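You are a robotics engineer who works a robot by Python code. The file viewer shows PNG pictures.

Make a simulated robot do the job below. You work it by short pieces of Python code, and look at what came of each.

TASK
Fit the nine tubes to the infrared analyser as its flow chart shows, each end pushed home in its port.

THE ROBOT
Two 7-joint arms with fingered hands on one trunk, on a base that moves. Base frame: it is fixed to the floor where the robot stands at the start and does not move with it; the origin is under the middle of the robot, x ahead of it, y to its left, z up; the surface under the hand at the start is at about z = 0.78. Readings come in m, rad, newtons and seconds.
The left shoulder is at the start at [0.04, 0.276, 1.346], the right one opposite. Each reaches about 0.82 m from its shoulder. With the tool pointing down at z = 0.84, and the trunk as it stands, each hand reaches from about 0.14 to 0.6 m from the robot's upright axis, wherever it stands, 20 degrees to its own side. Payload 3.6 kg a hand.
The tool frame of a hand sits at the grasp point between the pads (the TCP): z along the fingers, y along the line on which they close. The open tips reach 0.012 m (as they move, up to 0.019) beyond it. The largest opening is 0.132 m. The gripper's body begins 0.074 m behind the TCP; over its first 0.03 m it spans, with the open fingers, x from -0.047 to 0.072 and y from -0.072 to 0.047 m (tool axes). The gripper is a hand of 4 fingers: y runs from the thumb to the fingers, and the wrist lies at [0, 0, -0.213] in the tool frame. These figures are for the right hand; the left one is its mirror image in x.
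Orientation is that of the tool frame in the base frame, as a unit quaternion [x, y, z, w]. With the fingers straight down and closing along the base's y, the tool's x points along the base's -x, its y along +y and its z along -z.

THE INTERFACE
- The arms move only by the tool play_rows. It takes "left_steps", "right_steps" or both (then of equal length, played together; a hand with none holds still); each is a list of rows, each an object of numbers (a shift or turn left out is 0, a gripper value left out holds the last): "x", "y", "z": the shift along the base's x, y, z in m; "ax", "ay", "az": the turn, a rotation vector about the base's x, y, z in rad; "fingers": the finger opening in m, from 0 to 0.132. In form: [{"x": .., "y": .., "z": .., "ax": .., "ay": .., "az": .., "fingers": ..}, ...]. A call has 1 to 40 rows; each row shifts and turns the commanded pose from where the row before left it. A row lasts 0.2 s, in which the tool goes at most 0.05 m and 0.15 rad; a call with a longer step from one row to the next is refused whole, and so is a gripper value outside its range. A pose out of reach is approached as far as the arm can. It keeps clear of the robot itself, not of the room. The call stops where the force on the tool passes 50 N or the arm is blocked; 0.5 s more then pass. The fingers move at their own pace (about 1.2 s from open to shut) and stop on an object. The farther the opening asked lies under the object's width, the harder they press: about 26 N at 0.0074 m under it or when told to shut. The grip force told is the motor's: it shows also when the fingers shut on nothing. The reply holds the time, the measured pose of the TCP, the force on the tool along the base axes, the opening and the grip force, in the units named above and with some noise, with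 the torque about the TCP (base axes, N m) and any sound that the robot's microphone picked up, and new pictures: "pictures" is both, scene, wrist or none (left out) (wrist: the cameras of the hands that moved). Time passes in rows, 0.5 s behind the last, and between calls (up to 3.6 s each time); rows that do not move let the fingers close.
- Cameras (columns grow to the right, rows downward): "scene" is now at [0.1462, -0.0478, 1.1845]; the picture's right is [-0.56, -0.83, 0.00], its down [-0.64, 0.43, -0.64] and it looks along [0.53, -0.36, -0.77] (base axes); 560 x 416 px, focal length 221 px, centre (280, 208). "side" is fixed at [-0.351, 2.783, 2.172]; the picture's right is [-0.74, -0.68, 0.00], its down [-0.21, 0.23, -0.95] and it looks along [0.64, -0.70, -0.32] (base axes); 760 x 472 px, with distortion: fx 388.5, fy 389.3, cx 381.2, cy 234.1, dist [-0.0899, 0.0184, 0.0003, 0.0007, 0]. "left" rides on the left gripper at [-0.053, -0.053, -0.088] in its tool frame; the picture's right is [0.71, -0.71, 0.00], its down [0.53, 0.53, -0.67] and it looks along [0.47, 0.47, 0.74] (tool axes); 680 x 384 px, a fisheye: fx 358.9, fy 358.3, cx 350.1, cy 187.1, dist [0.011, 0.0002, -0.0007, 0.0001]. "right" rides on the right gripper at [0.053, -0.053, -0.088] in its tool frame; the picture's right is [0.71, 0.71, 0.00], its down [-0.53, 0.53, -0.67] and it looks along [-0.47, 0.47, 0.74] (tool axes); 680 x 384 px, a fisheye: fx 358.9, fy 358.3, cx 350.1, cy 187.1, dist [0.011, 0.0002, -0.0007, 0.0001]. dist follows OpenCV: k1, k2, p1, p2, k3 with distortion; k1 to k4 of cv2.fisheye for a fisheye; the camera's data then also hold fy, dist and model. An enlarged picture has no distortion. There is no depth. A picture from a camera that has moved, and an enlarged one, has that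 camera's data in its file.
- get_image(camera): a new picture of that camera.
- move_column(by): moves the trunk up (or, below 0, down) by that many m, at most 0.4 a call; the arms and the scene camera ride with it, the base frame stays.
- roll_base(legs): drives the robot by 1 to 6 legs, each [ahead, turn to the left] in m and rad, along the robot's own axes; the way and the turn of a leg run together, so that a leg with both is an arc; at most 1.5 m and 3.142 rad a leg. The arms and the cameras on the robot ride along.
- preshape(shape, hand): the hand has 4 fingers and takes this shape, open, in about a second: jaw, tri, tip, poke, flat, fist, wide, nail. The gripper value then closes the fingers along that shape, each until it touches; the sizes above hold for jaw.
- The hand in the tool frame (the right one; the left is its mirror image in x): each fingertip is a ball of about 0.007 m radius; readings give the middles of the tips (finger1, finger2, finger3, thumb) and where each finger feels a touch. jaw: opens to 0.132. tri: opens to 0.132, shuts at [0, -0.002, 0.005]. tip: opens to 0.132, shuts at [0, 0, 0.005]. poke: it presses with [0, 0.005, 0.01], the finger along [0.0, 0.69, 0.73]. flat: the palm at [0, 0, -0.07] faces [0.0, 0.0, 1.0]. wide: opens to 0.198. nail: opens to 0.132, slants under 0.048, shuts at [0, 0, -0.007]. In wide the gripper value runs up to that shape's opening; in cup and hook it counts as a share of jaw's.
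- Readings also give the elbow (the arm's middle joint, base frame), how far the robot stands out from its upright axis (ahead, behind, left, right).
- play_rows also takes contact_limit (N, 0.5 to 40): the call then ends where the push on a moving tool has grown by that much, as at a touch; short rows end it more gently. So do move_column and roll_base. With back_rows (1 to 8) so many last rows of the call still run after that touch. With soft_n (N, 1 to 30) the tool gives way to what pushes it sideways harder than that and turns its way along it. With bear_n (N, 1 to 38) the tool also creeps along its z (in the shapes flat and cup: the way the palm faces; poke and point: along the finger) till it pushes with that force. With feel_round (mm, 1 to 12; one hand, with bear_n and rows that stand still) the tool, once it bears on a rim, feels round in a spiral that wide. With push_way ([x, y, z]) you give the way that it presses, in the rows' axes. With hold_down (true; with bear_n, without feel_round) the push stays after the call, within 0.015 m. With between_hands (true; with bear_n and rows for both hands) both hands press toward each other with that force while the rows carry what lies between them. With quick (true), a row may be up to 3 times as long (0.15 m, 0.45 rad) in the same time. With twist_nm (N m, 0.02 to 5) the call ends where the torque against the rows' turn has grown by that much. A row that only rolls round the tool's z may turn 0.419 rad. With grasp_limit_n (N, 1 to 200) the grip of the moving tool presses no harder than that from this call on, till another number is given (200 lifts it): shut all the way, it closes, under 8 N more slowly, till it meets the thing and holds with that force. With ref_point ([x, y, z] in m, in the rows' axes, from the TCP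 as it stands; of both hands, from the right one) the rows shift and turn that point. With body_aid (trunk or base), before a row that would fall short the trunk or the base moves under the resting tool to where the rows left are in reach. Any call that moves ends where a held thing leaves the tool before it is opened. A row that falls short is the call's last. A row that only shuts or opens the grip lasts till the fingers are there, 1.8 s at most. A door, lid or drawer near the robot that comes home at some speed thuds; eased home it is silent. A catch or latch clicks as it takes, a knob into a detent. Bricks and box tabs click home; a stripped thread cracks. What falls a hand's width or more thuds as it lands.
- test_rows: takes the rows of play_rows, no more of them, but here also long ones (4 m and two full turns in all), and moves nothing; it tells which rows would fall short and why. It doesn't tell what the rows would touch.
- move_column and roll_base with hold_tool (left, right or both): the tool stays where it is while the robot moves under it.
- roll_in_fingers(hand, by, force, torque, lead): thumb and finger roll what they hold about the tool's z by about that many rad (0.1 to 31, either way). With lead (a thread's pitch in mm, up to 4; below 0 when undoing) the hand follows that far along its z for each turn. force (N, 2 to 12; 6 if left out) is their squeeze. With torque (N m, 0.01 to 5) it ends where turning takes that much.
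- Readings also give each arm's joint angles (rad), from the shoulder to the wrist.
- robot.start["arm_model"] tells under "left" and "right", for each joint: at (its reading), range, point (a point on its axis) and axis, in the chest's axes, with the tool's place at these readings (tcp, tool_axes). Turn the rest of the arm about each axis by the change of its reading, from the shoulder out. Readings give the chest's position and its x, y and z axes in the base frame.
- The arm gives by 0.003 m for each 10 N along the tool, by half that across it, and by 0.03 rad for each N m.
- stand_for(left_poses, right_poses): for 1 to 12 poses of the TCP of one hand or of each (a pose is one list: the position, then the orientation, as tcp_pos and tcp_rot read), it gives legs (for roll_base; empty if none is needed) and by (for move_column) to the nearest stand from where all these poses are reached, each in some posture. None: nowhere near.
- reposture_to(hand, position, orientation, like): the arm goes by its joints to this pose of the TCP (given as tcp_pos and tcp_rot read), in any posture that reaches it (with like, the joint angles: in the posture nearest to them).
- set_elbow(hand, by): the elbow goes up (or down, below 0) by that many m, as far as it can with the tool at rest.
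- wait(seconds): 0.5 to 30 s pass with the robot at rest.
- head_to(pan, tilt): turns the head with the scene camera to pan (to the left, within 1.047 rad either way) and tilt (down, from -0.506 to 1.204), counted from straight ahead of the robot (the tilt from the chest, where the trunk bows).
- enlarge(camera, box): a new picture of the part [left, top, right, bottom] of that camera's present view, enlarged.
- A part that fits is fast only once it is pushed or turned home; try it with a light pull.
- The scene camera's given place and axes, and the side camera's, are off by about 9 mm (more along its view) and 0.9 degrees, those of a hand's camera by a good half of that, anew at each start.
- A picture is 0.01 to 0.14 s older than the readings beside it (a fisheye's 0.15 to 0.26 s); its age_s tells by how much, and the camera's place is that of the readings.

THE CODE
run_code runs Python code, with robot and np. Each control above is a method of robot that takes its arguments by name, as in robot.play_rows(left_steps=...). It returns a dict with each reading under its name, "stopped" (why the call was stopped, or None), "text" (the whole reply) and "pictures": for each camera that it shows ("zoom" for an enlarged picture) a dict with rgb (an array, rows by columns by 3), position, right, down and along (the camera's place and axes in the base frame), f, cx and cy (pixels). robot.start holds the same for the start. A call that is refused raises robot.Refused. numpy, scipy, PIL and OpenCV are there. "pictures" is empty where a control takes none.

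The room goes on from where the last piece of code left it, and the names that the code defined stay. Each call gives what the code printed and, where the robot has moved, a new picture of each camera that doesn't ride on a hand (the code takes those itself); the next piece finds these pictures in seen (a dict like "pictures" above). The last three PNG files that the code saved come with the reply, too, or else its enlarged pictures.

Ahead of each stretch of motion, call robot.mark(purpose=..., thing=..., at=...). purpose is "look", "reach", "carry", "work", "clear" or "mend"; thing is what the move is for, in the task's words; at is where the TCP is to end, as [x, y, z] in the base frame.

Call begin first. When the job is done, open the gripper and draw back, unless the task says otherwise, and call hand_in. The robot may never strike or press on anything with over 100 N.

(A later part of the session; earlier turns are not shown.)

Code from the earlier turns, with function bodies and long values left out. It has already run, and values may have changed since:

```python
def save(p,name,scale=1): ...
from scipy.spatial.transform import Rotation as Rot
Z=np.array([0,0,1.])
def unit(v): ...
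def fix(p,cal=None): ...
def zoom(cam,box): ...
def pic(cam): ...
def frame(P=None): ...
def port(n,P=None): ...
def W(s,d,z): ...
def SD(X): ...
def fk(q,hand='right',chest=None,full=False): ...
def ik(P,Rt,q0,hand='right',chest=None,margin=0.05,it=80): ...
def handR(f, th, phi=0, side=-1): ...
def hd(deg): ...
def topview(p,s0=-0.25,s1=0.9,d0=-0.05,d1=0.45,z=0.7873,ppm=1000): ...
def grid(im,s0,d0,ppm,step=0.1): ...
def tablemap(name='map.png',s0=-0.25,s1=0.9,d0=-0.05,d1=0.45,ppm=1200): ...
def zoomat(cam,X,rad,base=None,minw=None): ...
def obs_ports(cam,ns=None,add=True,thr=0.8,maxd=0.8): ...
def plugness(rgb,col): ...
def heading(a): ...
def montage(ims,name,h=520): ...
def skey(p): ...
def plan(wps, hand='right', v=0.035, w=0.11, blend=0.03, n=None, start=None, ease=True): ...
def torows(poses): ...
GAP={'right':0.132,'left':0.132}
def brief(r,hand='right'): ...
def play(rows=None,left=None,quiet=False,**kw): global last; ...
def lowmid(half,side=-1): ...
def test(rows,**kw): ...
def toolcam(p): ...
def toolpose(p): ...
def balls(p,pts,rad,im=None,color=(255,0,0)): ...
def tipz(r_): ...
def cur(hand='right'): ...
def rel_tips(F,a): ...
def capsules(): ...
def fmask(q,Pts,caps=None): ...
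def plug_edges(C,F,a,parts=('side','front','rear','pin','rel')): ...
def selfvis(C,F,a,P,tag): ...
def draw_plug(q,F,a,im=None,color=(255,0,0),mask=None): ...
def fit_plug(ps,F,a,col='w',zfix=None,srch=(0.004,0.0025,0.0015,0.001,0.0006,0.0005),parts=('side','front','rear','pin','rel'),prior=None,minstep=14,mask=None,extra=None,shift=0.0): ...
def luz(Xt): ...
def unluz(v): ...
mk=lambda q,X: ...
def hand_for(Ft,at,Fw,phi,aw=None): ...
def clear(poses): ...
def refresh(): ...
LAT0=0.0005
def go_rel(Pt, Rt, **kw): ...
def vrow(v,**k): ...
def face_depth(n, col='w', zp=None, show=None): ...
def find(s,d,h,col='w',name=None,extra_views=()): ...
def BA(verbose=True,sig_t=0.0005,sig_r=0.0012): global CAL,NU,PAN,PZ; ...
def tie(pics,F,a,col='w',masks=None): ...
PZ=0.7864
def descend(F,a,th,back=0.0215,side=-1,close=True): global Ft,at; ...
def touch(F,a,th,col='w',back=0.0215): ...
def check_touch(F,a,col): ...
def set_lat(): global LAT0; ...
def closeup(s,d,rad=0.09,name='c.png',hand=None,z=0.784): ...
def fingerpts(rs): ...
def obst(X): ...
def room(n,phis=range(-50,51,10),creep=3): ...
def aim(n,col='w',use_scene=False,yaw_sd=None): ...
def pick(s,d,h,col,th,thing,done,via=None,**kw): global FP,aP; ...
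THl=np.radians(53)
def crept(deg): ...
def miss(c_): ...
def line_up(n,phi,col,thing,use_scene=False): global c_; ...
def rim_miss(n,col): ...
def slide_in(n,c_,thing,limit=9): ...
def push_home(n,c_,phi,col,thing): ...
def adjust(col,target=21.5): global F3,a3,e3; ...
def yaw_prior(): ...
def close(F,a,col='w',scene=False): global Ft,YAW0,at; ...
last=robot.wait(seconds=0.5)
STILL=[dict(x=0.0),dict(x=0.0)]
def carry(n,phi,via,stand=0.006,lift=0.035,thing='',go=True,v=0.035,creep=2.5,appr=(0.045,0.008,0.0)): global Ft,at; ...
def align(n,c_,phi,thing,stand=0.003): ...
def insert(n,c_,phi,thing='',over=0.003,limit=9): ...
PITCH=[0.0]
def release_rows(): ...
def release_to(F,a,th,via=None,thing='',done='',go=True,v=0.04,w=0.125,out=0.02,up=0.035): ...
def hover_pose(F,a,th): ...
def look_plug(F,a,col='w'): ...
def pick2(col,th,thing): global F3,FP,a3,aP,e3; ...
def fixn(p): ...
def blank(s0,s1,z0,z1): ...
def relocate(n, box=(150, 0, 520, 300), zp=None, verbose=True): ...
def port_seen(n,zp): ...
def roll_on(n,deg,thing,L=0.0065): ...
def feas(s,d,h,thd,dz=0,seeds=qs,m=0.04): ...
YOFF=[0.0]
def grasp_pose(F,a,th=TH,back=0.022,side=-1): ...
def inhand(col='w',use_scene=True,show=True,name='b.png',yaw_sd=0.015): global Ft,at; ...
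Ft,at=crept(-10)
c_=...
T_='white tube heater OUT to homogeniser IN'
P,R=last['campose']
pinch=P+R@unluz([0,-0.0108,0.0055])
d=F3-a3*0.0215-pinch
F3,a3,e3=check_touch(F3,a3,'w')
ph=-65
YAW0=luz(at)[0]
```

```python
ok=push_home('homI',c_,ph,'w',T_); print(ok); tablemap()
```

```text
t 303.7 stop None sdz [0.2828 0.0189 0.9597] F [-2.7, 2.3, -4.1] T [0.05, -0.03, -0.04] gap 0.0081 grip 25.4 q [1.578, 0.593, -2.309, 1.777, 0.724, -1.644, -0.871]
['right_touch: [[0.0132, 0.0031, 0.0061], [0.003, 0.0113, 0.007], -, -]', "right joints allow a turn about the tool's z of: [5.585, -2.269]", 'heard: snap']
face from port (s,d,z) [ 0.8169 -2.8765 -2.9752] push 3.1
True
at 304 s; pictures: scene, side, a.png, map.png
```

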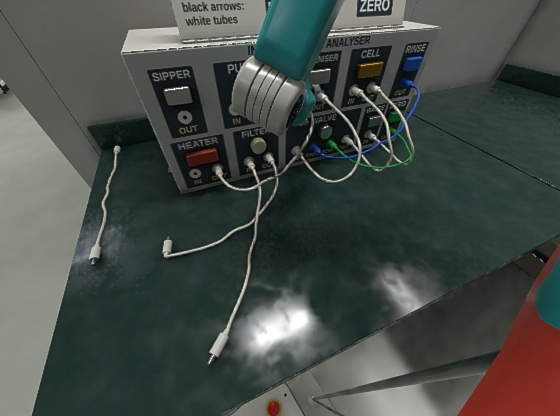

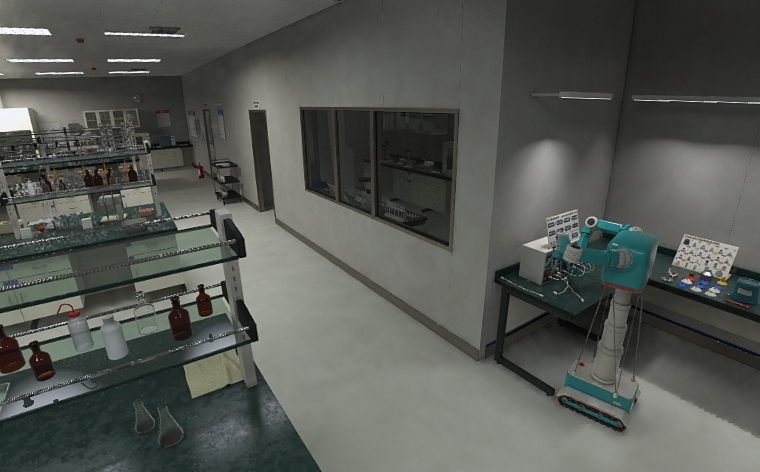

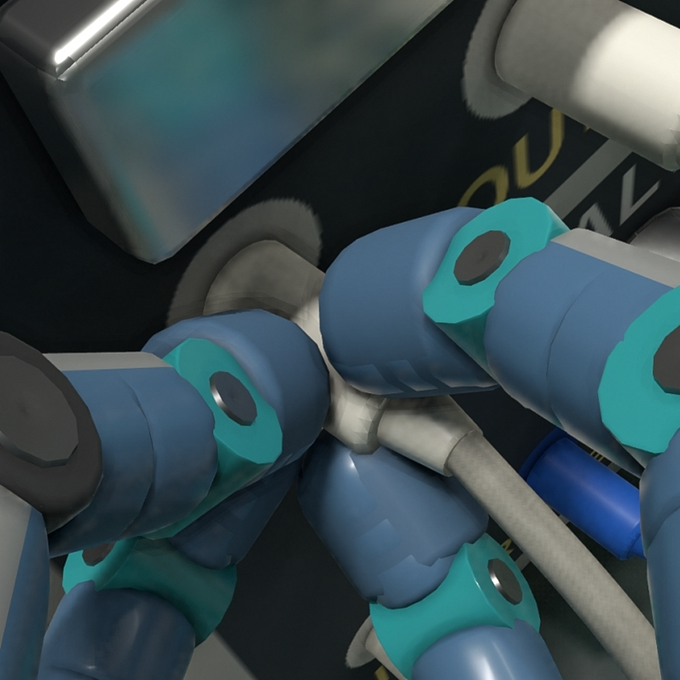

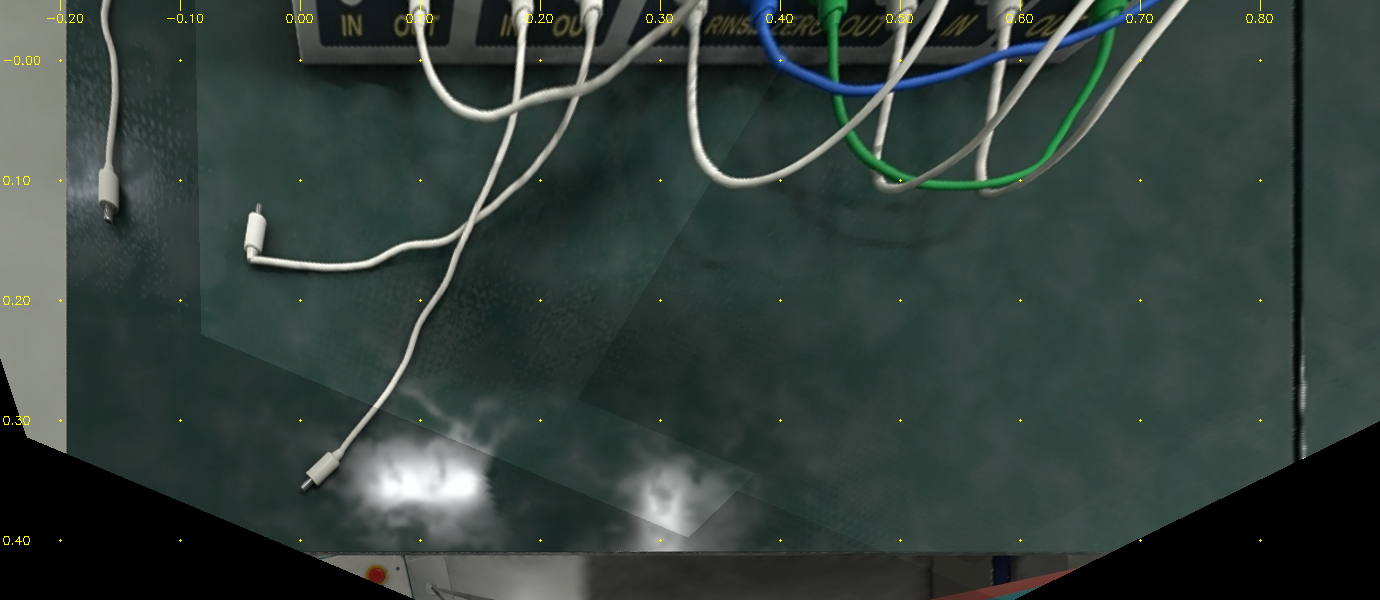

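```python
FF,aF=find(0.007,0.346,137,'w',name='a.png')
print('shoulders',SD(np.array([0.04,-0.276,1.286])),SD(np.array([0.04,0.276,1.286])), 'N',frame()[1])
for th in (50,53): print(feas(*SD(FF)[:2],heading(aF),th))
viaF=[(W(0.16,0.19,0.95),handR(hd(50),THl,-0.45),None)]
release_to(FF,aF,THl,go=False,via=viaF)
```

```text
plug at [0.0095 0.3492 0.7864] heading 133.4 [(83, 94)]
shoulders [0.3081 0.4935 1.286 ] [-0.2306  0.614   1.286 ] N [ 0.9759 -0.2183  0.    ]
(array([ 0.4592,  0.5089, -1.061 ,  1.5843,  1.5282, -1.0756,  2.5236]), np.float64(8.133865437103618e-05))
(array([ 0.4494,  0.5048, -1.0477,  1.5463,  1.5977, -1.0798,  2.4512]), np.float64(4.932671487636315e-05))
28 ('panel', (0.037, 'kn3', 0), 'table', (0.025, 'kn0', 24)) every row is in reach
at 304 s; pictures: scene, side, a.png
```

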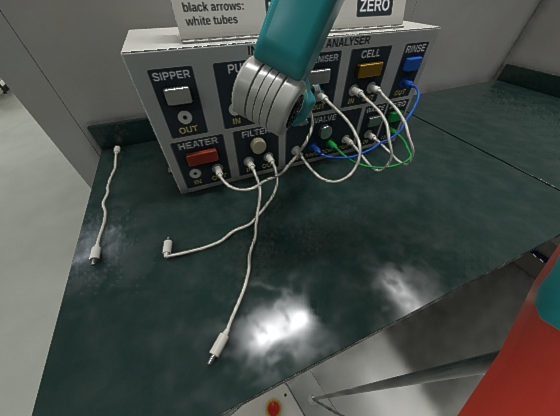

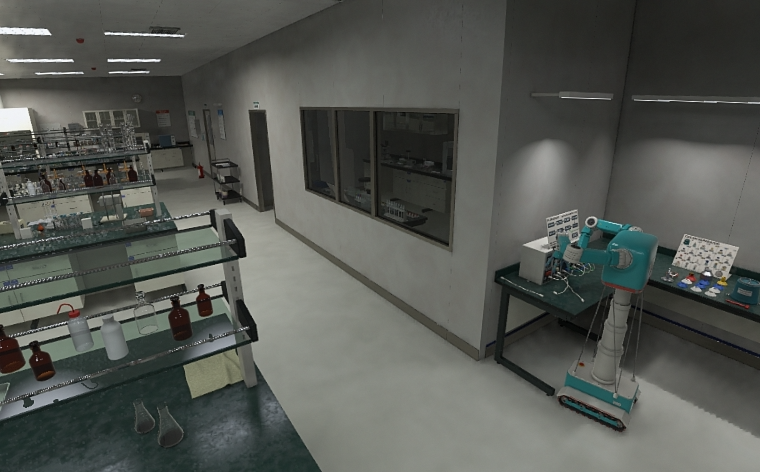

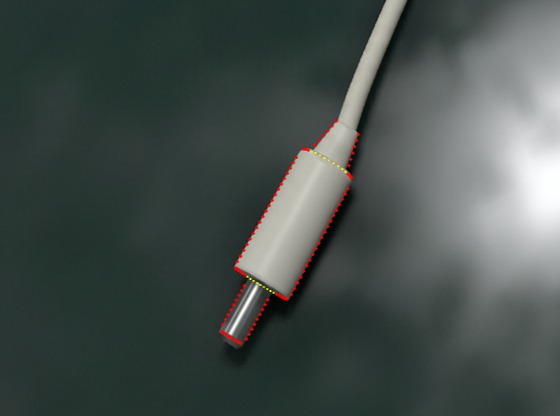

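```python
Tprev=T_; T_='white tube sipper OUT to filter IN'; PITCH[0]=8
ok=pick(0.0095,0.3492,133.4,'w',THl,T_,Tprev,via=viaF); print(ok)
```

```text
plug at [0.0095 0.3492 0.7864] heading 133.4 [(80, 94)]
28 ('panel', (0.037, 'kn3', 0), 'table', (0.025, 'kn0', 24)) every row is in reach
t 305.0 stop None sdz [0.2768 0.037  0.9637] F [0.4, -0.1, -1.4] T [-0.03, -0.02, -0.03] gap 0.0293 grip 0.2 q [1.538, 0.628, -2.311, 1.902, 0.538, -1.738, -0.81]
["right joints allow a turn about the tool's z of: [5.585, -2.269]"]
t 310.2 stop None sdz [0.0379 0.3221 0.8195] F [-0.4, 0.6, 0.1] T [0.0, 0.0, -0.02] gap 0.0297 grip 0.1 q [1.004, 0.663, -1.784, 1.618, -0.754, 0.562, -1.009]
["right joints allow a turn about the tool's z of: [5.236, -2.269]"]
[[0.0211, -0.0001, 0.0045], [-0.0001, 0.021, 0.0048], [-0.021, -0.0003, 0.0054], [0.0002, -0.0209, 0.0046]]
hand cam: diff [-0.767  -2.8992 -1.8787] heading 132.2 (was 133.4) [(56, 57)]
t 312.2 stop stopped in row 6 (right hand): the force on the tool changed by as much as was asked; the commanded pose now lies on the row's line, as far along as the tool got sdz [0.0238 0.334  0.8021] F [0.8, 0.3, 2.2] T [-0.01, -0.04, 0.02] gap 0.0295 grip 0.0 q [0.976, 0.597, -1.792, 1.569, -0.77, 0.527, -0.998]
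['right_touch: [[0.0266, 0.0037, 0.0102], [0.0039, 0.0378, -0.003], -, -]', "right joints allow a turn about the tool's z of: [5.236, -2.269]", "stopped in row 6 (right hand): the force on the tool changed by as much as was asked; the commanded pose now lies on the row's line, as far along as the tool got"]
face from pinch (along,left,up) [21.7498  0.4867 -2.5466] yaw 10.2 [(50, 51)] tcp z 0.8027
True
at 312 s; pictures: scene, side, b.png
```

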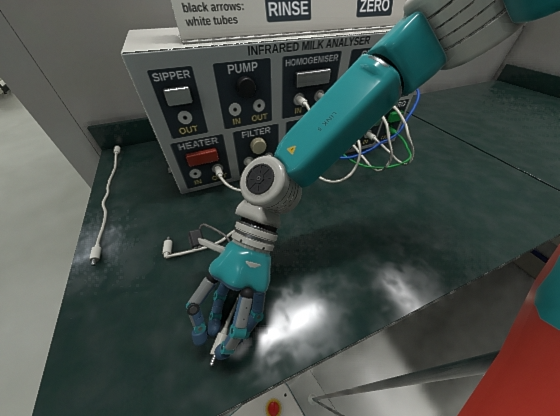

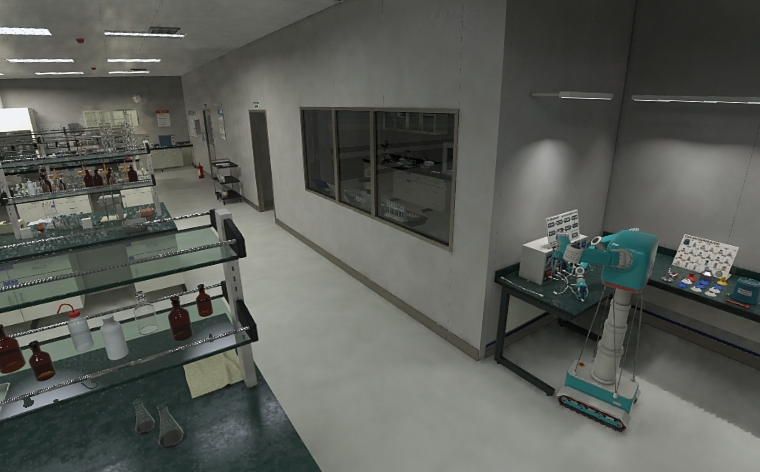

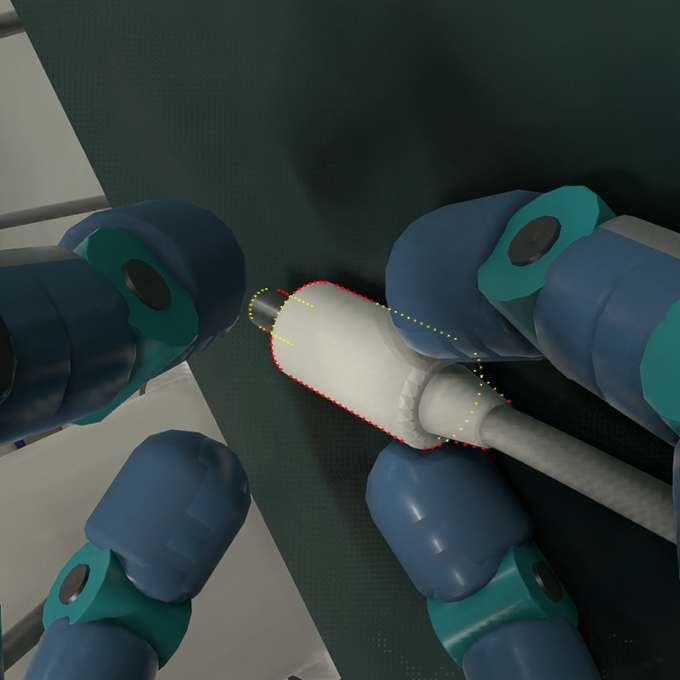

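```python
P,R=last['campose']; pinch=P+R@unluz([0,-0.0108,0.0055]); d=F3-a3*0.0215-pinch; d[2]=0.0002
play([vrow(d,az=float(np.radians(8)))],ref_point=(pinch-P).tolist())
F3,a3,e3=check_touch(F3,a3,'w')
if 19.5<e3[0]<23.3 and abs(e3[1])<3:
    close(F3,a3,'w',scene=True); room('sipO',range(-100,61,10))
```

```text
t 312.9 stop None sdz [0.0239 0.3352 0.8032] F [0.4, 0.8, 1.3] T [-0.01, -0.03, -0.02] gap 0.03 grip 0.1 q [0.995, 0.552, -1.78, 1.494, -0.773, 0.672, -1.058]
['right_touch: [[0.0269, 0.004, 0.0087], -, -, -]', "right joints allow a turn about the tool's z of: [5.061, -2.094]"]
face from pinch (along,left,up) [21.248  -1.2406 -3.188 ] yaw 3.9 [(52, 53)] tcp z 0.8029
t 314.8 stop None sdz [0.0225 0.3346 0.8027] F [-0.7, -1.1, 0.4] T [0.01, 0.0, 0.01] gap 0.0074 grip 25.9 q [0.995, 0.552, -1.78, 1.492, -0.771, 0.672, -1.059]
['right_mean force: [0.07, -0.06, 0.01]', 'right_touch: [[0.0112, 0.0036, 0.008], [0.0022, 0.0138, 0.0076], -, -]', "right joints allow a turn about the tool's z of: [5.061, -2.094]"]
[[0.0127, 0.0004, 0.0041], [0.0006, 0.016, 0.0044], [-0.0067, 0.0001, 0.0054], [-0.0003, -0.0012, 0.0019]]
face [ 3.4742  3.346  23.6152] theta 49.3 yaw 5.2 [(26, 29), (53, 57)] shift [ 0.0643 -0.7385 -0.18  ]
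sipO -100   5.5 panel   f2 |   1.7 panel   f2 |   6.9 block   f3
sipO  -90   5.5 panel   f2 |   1.7 panel   f2 |   2.8 block   f3
sipO  -80   5.5 panel   f2 |  -3.1 block   f3 |   0.4 block   f3
sipO  -70   3.7 block   f3 |  -5.6 block   f3 |  -0.7 block   f3
sipO  -60   2.2 block   f3 |  -6.8 block   f3 |  -0.9 block   f3
sipO  -50   1.4 block   f3 |  -6.8 block   f3 |  -0.9 block   f3
sipO  -40   0.6 block   f3 |  -6.8 block   f3 |  -0.9 block   f3
sipO  -30   0.3 block   f3 |  -6.8 block   f3 |  -0.9 block   f3
sipO  -20  -1.8 block   f2 |  -6.8 block   f3 |  -0.9 block   f3
sipO  -10  -2.8 block   f2 |  -7.4 block   f2 |  -1.7 block   f2
sipO    0  -3.4 block   f2 |  -7.7 block   f2 |  -2.7 block   f2
sipO   10  -3.8 block   f2 |  -7.7 block   f2 |  -3.0 block   f2
sipO   20  -3.8 block   f2 |  -7.7 block   f2 |  -3.6 block   f2
sipO   30  -3.7 block   f2 |  -7.7 block   f2 |  -3.7 block   f2
sipO   40  -3.4 block   f2 |  -7.7 block   f2 |  -3.6 block   f2
sipO   50  -2.9 block   f2 |  -7.7 block   f2 |  -3.1 block   f2
sipO   60  -2.2 block   f2 |  -7.7 block   f2 |  -2.7 block   f2
at 315 s; pictures: scene, side, b.png
```

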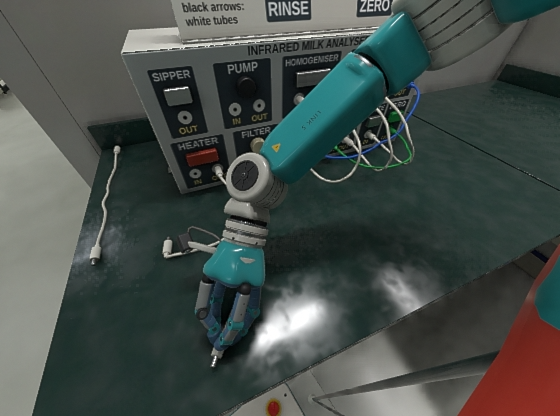

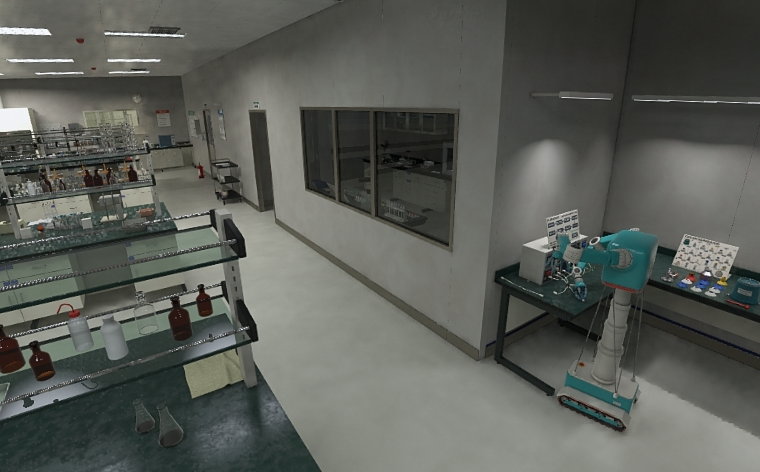

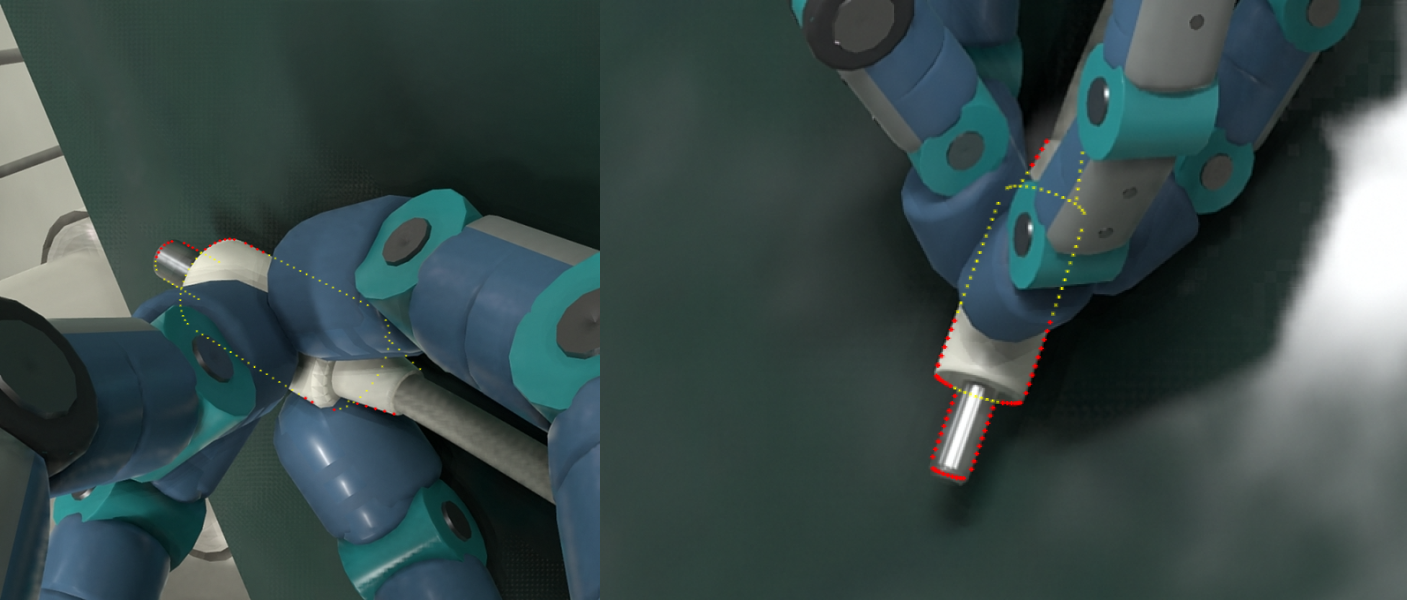

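```python
ph=-55
if carry('sipO',ph,[(0.005,0.27,0.88,85,-10),(0.035,0.15,0.95,25,ph*0.75)],thing=T_):
    line_up('sipO',ph,'w',T_)
```

```text
33 ('panel', (0.037, 'kn2', 29), 'table', (0.009, 'kn0', 0)) every row is in reach
t 321.5 stop None sdz [0.0506 0.0367 0.9655] F [0.2, -0.3, -0.1] T [0.01, -0.02, 0.01] gap 0.0075 grip 25.9 q [1.538, 0.012, -2.037, 1.089, 0.967, -1.777, -0.937]
['right_mean force: [-0.46, -0.05, -0.1]', 'right_touch: [[0.0115, 0.0038, 0.0092], [0.0021, 0.0135, 0.0067], -, -]', "right joints allow a turn about the tool's z of: [4.712, -1.396]"]
face [ 3.2122  4.445  22.6926] theta 44.1 yaw 4.4 [(24, 27)] shift [0. 0. 0.]
print match: n 31 rms 0.32 port off [-2.3281  0.9046  0.157 ] depth sd 0.14
ring [-2.3154  0.9046  0.0966] 12.13 0.65
pin tip from port (s,d,z) [1.2317 4.7772 1.4994] yaw 1.9 pitch 1.8
t 322.2 stop None sdz [0.0502 0.0339 0.9658] F [0.2, 0.2, -0.1] T [-0.02, -0.01, 0.02] gap 0.0075 grip 25.7 q [1.529, 0.0, -2.016, 1.03, 0.993, -1.77, -0.984]
['right_touch: [[0.0109, 0.0041, 0.0092], [0.0031, 0.0143, 0.0068], -, -]', "right joints allow a turn about the tool's z of: [4.712, -1.396]"]
face [ 3.2022  4.4004 22.7556] theta 44.5 yaw 4.2 [(26, 29)] shift [0. 0. 0.]
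print match: n 33 rms 1.37 port off [-1.8847  0.3644  0.7343] depth sd 0.16
ring [-1.9201  0.3644  0.6312] 12.27 0.68
pin tip from port (s,d,z) [0.9813 3.8963 0.3227] yaw -0.5 pitch -0.2
at 322 s; pictures: scene, side, b.png
```

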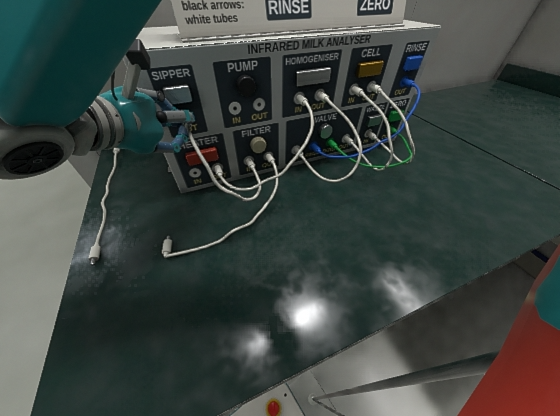

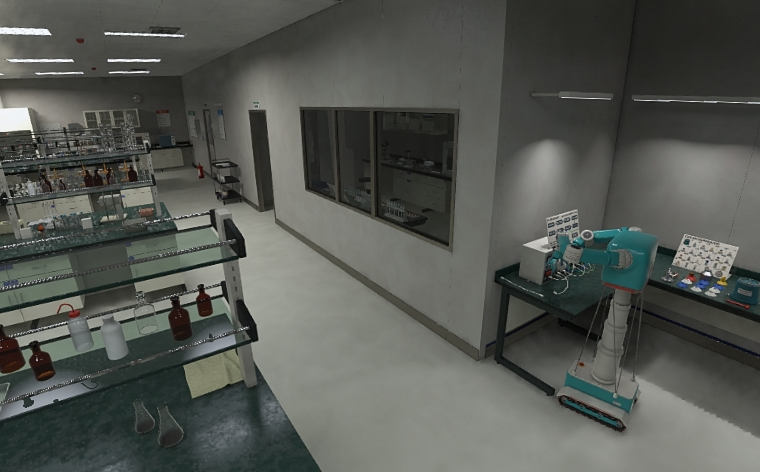

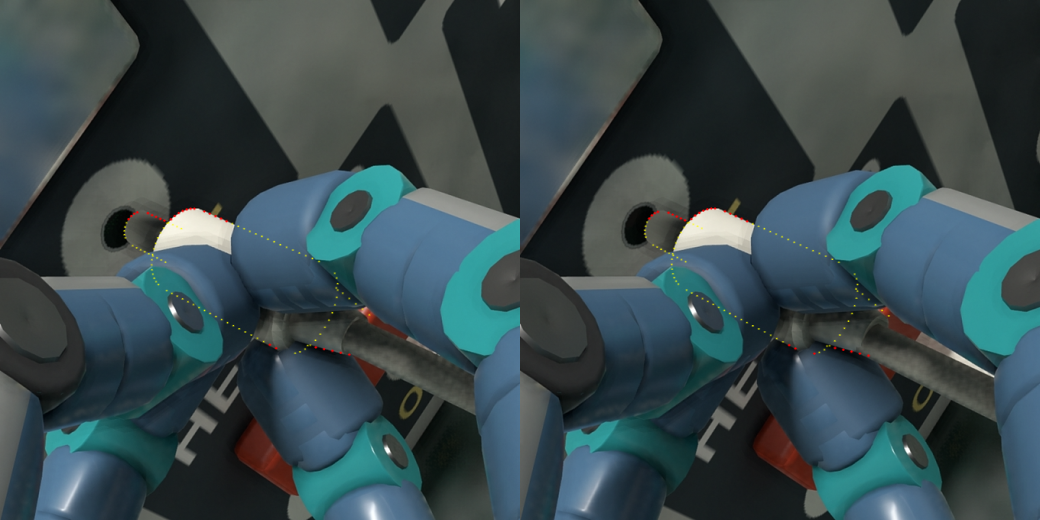

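```python
room('sipO',[-55,-65,-75],creep=0)
sv=(Ft.copy(),at.copy(),c_.copy(),last['campose'])
c2=aim('sipO','w',use_scene=True)
```

```text
sipO  -55   0.7 block   f3 |  -7.7 block   f3 |  -1.8 block   f3
sipO  -65   1.6 block   f3 |  -6.7 block   f3 |  -1.8 block   f3
sipO  -75   4.4 block   f3 |  -6.0 block   f3 |  -1.2 block   f3
face [ 3.2239  4.3933 22.794 ] theta 44.4 yaw 4.2 [(25, 28), (10, 10)] shift [-0.534  -1.4246 -0.438 ]
print match: n 33 rms 1.36 port off [-1.883   0.3589  0.7311] depth sd 0.16
ring [-1.9354  0.3589  0.5786] 12.31 0.64
pin tip from port (s,d,z) [0.9967 3.8785 0.3347] yaw -0.5 pitch -0.1
at 322 s; pictures: b.png
```

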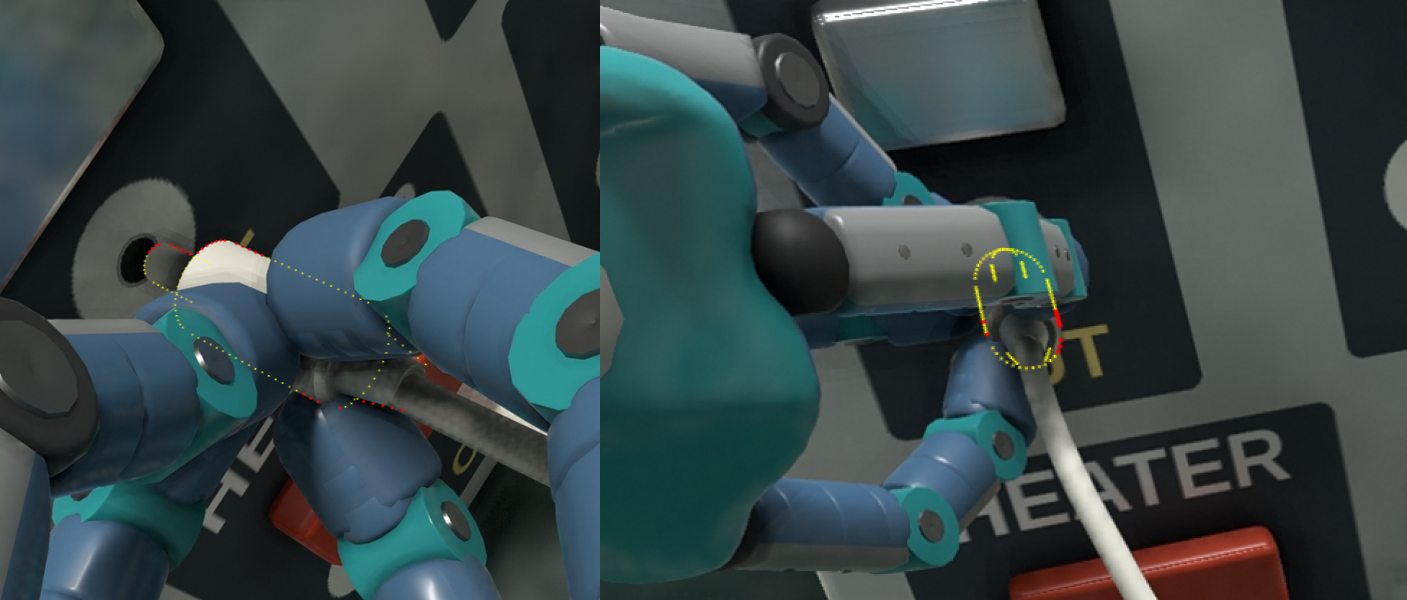

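```python
c_=c2; ok=push_home('sipO',c_,ph,'w',T_); print(ok); tablemap()
```

```text
t 325.1 stop stopped in row 10 (right hand): the force on the tool changed by as much as was asked; the commanded pose now lies on the row's line, as far along as the tool got sdz [0.0493 0.0191 0.9644] F [-1.7, -1.6, -0.4] T [-0.02, -0.04, -0.02] gap 0.0075 grip 26.0 q [1.515, -0.014, -2.021, 0.951, 0.977, -1.733, -1.033]
['right_touch: [[0.0115, 0.0044, 0.0089], [0.0025, 0.0135, 0.0081], -, -]', "right joints allow a turn about the tool's z of: [4.712, -1.571]", 'heard: snap', "stopped in row 10 (right hand): the force on the tool changed by as much as was asked; the commanded pose now lies on the row's line, as far along as the tool got"]
face from port (s,d,z) [ 1.1832 -0.2556 -2.4196] push 1.3
True
at 325 s; pictures: scene, side, a.png, map.png
```

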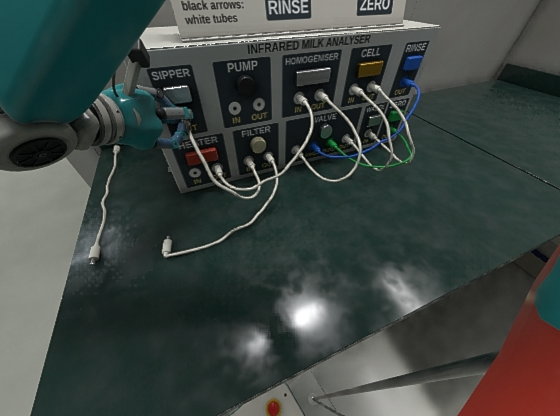

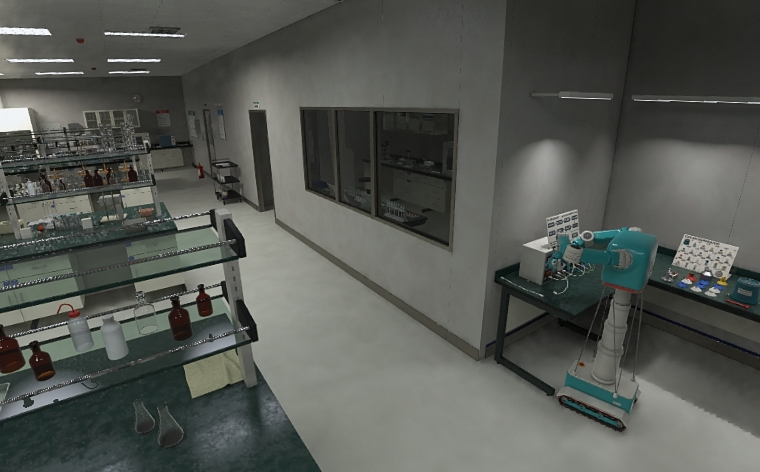

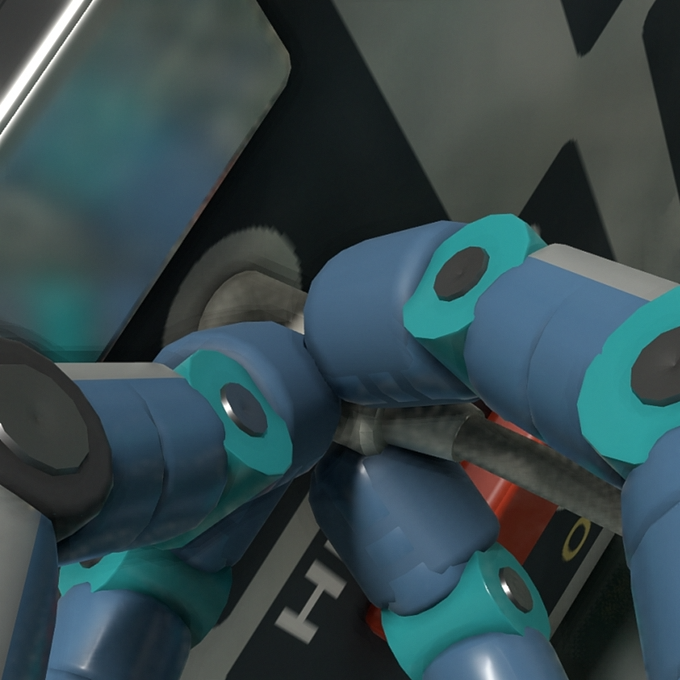

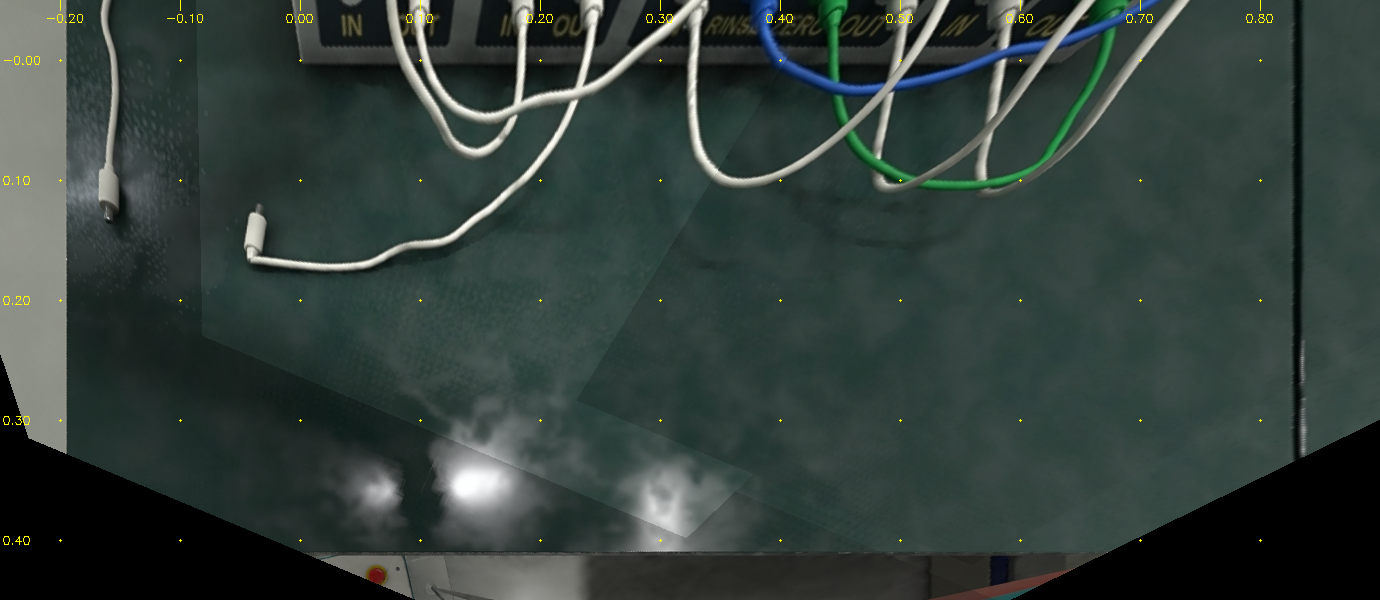

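```python
FB,aB=find(-0.035,0.128,-8,'w',name='a.png')
Pg,Rg=grasp_pose(FB,aB,THl,0.0215)
closeup(-0.03,0.15,0.07,'c.png',hand=[(Pg,Rg)])
```

```text
plug at [-0.0355  0.1328  0.7864] heading -9.5 [(76, 78)]
at 325 s; pictures: a.png, c.png
```

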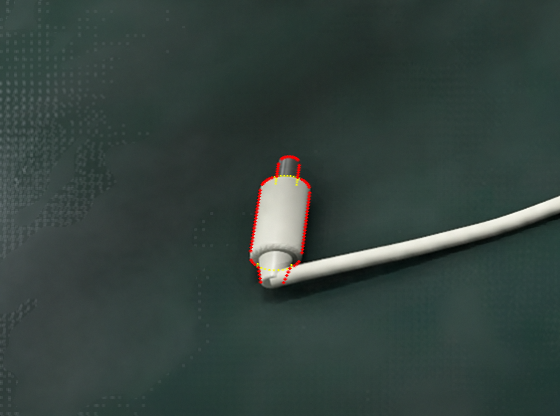

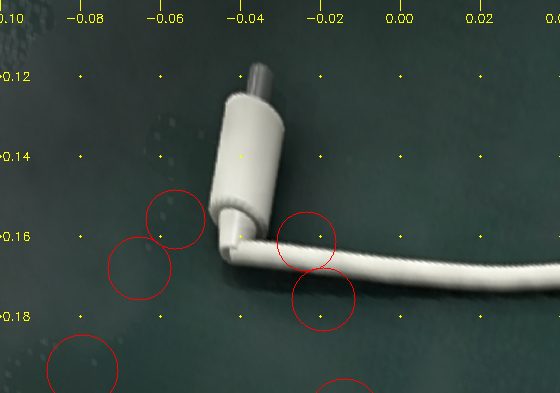

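```python
THB=np.radians(51)
def swing_rows(F,a,deg,th,b0=0.002,start=None,z=0.8043):
    J=F-a*0.034; h0=heading(a); wps=[]
    def pose(h,b,zz):
        P,R=grasp_pose(J+hd(h)*0.034,hd(h),th,b); P[2]=zz; return (P,R,None)
    w0=[pose(h0,b0,z+0.004),pose(h0,b0,z)]
    ps=plan(w0,v=0.008,blend=0.002,ease=False,start=start)
    n=int(np.ceil((deg+4)/7)); ps+=[pose(h0+(deg+4)*(i+1)/n,b0+0.003*(i+1)/n,z)[:2]+(ps[-1][2],) for i in range(n)]
    ps+=[pose(h0+deg,b,z)[:2]+(ps[-1][2],) for b in(0.009,0.016,0.0215)]
    return ps,J+hd(h0+deg)*0.034,hd(h0+deg)
Fk=FB+aB*0.0195
release_to(Fk,aB,THB,go=False,via=[(W(-0.03,0.13,0.92),handR(hd(-5),THB,-0.45),None)])
Ph,Rg=hover_pose(Fk,aB,THB); g0=GAP['right']; GAP['right']=0.029
ps,Fe,ae=swing_rows(FB,aB,68,THB,start=(Ph,Rg)); GAP['right']=g0
print(len(ps),clear(ps),SD(Fe))
P,R=cur(); rel,P1,R1,vup=release_rows()
def jump(P0,R0,P1,R1):
    rv=(Rot.from_matrix(R1)*Rot.from_matrix(R0).inv()).as_rotvec(); return vrow(P1-P0,ax=float(rv[0]),ay=float(rv[1]),az=float(rv[2]))
print(test([jump(P,R,Ph,Rg)]+torows(ps)))
closeup(-0.04,0.15,0.07,'c.png',hand=[ps[4][:2],ps[-1][:2]])
```

```text
15 ('panel', (0.037, 'kn2', 0), 'table', (0.027, 'kn0', 11)) every row is in reach
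19 ('panel', (0.092, 'cam', 15), 'table', (0.012, 'kn0', 4)) [-0.0701  0.1485  0.7864]
every row is in reach
at 325 s; pictures: scene, side, c.png
```

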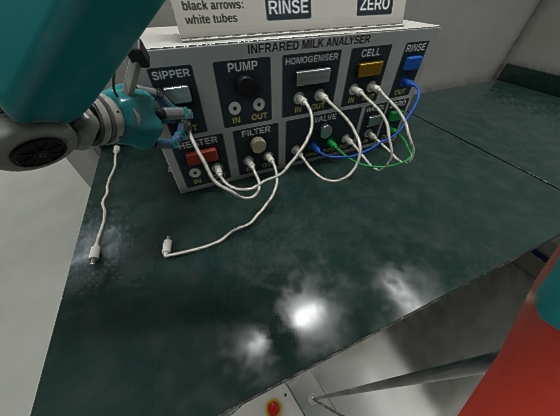

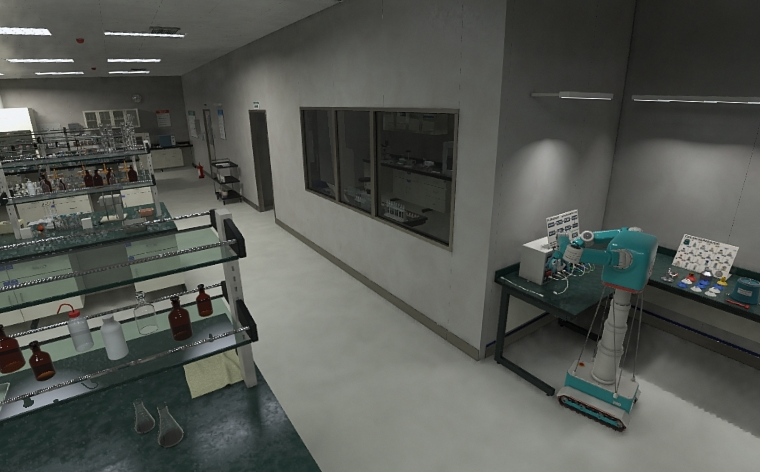

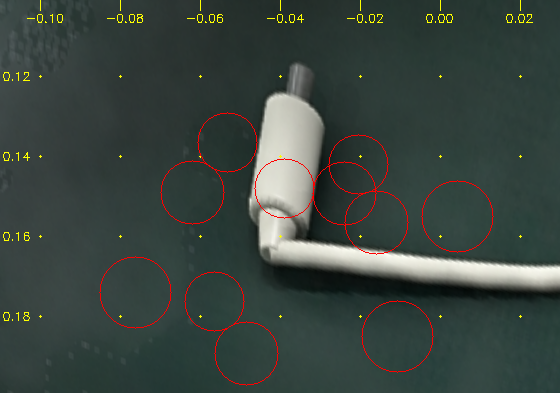

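```python
def swing_rows(F,a,deg,th,b0=0.002,start=None,z=0.8043,y0=8):
    J=F-a*0.034; h0=heading(a)
    def pose(h,b,zz,yo=0):
        YOFF[0]=yo; P,R=grasp_pose(J+hd(h)*0.034,hd(h),th,b); YOFF[0]=0; P[2]=zz; return (P,R,None)
    ps=plan([pose(h0,b0,z+0.005,y0),pose(h0,b0,z,y0)],v=0.008,blend=0.002,ease=False,start=start); g=ps[-1][2]
    n=int(np.ceil((deg+4)/7.5)); ps+=[pose(h0+(deg+4)*(i+1)/n,b0+0.003*(i+1)/n,z,y0*(1-(i+1)/n))[:2]+(g,) for i in range(n)]
    ps+=[pose(h0+deg+dh,b,z)[:2]+(g,) for b,dh in((0.009,1),(0.016,0),(0.0215,0))]
    return ps,J+hd(h0+deg)*0.034,hd(h0+deg)
Tprev=T_; T_='white tube filter OUT to pump IN'; PITCH[0]=8; YOFF[0]=8
ok=release_to(Fk,aB,THB,via=[(W(-0.03,0.13,0.92),handR(hd(0),THB,-0.45),None)],thing=T_,done=Tprev); YOFF[0]=0
if ok: F2,a2=look_plug(FB,aB,'w')
```

```text
15 ('panel', (0.037, 'kn2', 0), 'table', (0.027, 'kn0', 11)) every row is in reach
t 326.3 stop None sdz [0.0432 0.0377 0.9702] F [-0.2, -1.2, -0.1] T [-0.02, 0.01, -0.01] gap 0.0288 grip 0.1 q [1.55, 0.014, -2.059, 1.154, 0.902, -1.778, -0.901]
["right joints allow a turn about the tool's z of: [4.712, -1.047]"]
t 328.8 stop None sdz [-0.0393  0.1529  0.8184] F [0.3, 0.1, 0.3] T [0.0, -0.01, 0.0] gap 0.0287 grip 0.0 q [1.246, -0.005, -1.979, 1.344, 0.473, -1.47, -0.01]
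["right joints allow a turn about the tool's z of: [3.84, -0.873]"]
[[0.0208, 0.0005, 0.0053], [0.0, 0.0206, 0.0054], [-0.0211, -0.0004, 0.0053], [0.0002, -0.0212, 0.0065]]
hand cam: diff [ 2.6913  3.534  -0.4392] heading -10.3 (was -9.5) [(27, 35)]
at 329 s; pictures: scene, side, b.png
```

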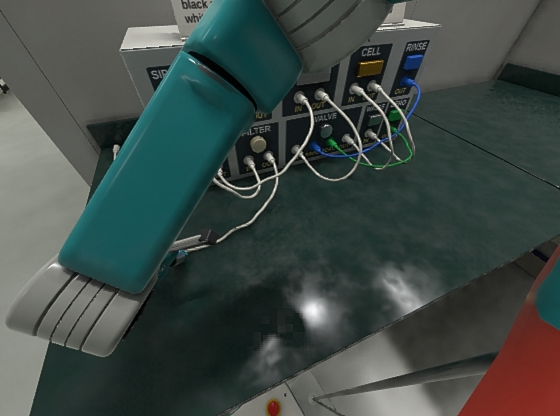

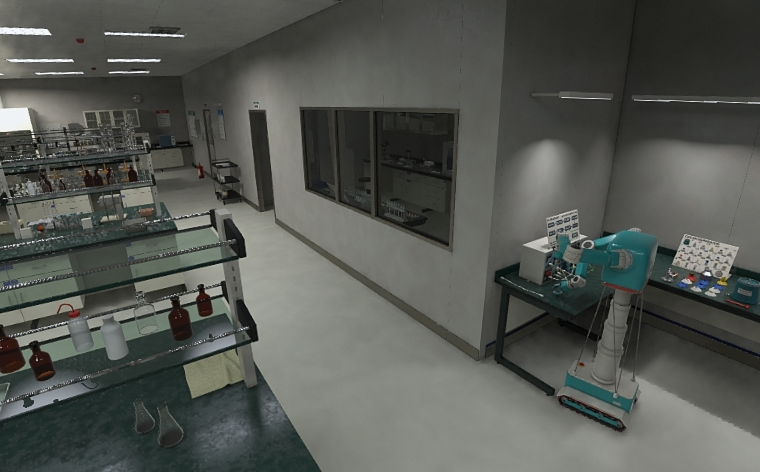

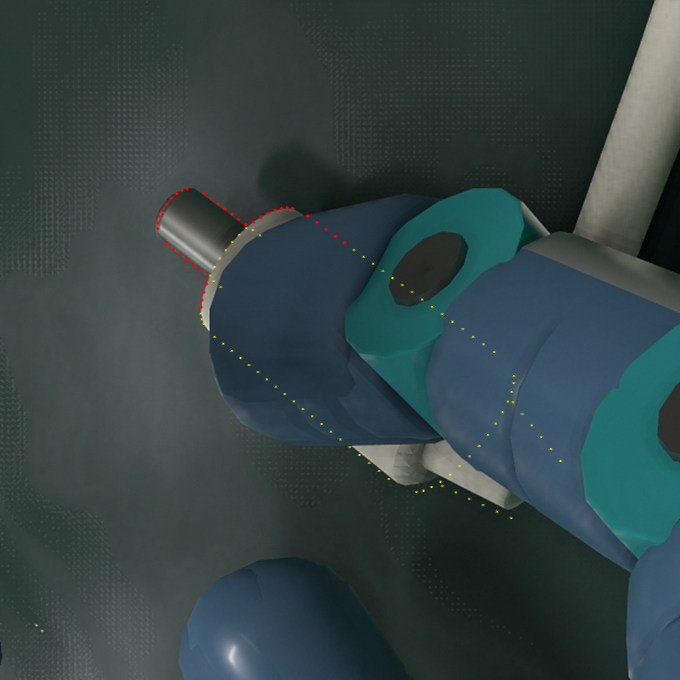

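```python
F2=FB+(F2-FB)*1.8; F2[2]=PZ; a2=hd(-8.7)
ps,Fe,ae=swing_rows(F2,a2,68,THB); rows=torows(ps)+STILL[:1]; t=test(rows); print(len(rows),t)
if t.startswith('every'):
    robot.mark(purpose='reach',thing=T_,at=ps[-1][0].tolist())
    r=play(rows)
    zr=zoom('right',[260,70,480,240]); P,R=last['campose']=toolpose(zr); caps=capsules(); mk=lambda q,X:fmask(q,X,caps); best=None
    for dh in(0,-8,8):
        for db in(0,0.004,-0.004):
            pinch=P+R@unluz([0,-0.0108,0.0055]); a0=hd(heading(ae)+dh); F0=pinch+a0*(0.0215+db); F0[2]=PZ
            F_,a_,inl=fit_plug([zr],F0,a0,col='w',mask=mk,prior=(0.006,0.1),extra=lambda F_,a_:[(F_[2]-PZ-0.0005)/0.0008,a_[2]/0.02])
            if best is None or inl[0][0]>best[2][0][0]: best=(F_,a_,inl)
    F3,a3,inl=best; a3=unit([a3[0],a3[1],0]); print((F3-pinch)@np.c_[a3,np.cross(Z,a3),Z]*1000,heading(a3)-heading(R[:,2]),inl)
    save(draw_plug(fix(zr),F3,a3,mask=mk),'b.png'); save(pic('right')['rgb'],'a.png')
```

```text
18 every row is in reach
t 332.6 stop None sdz [-0.0516  0.1624  0.8032] F [-0.4, 0.0, -0.1] T [-0.01, -0.01, 0.03] gap 0.0287 grip 0.1 q [1.323, 0.305, -2.215, 1.555, -0.325, -0.698, -0.108]
["right joints allow a turn about the tool's z of: [5.236, -3.316]"]
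[17.3985  0.7864 -3.6604] -16.98144947064145 [(61, 69)]
at 333 s; pictures: scene, side, b.png, a.png
```

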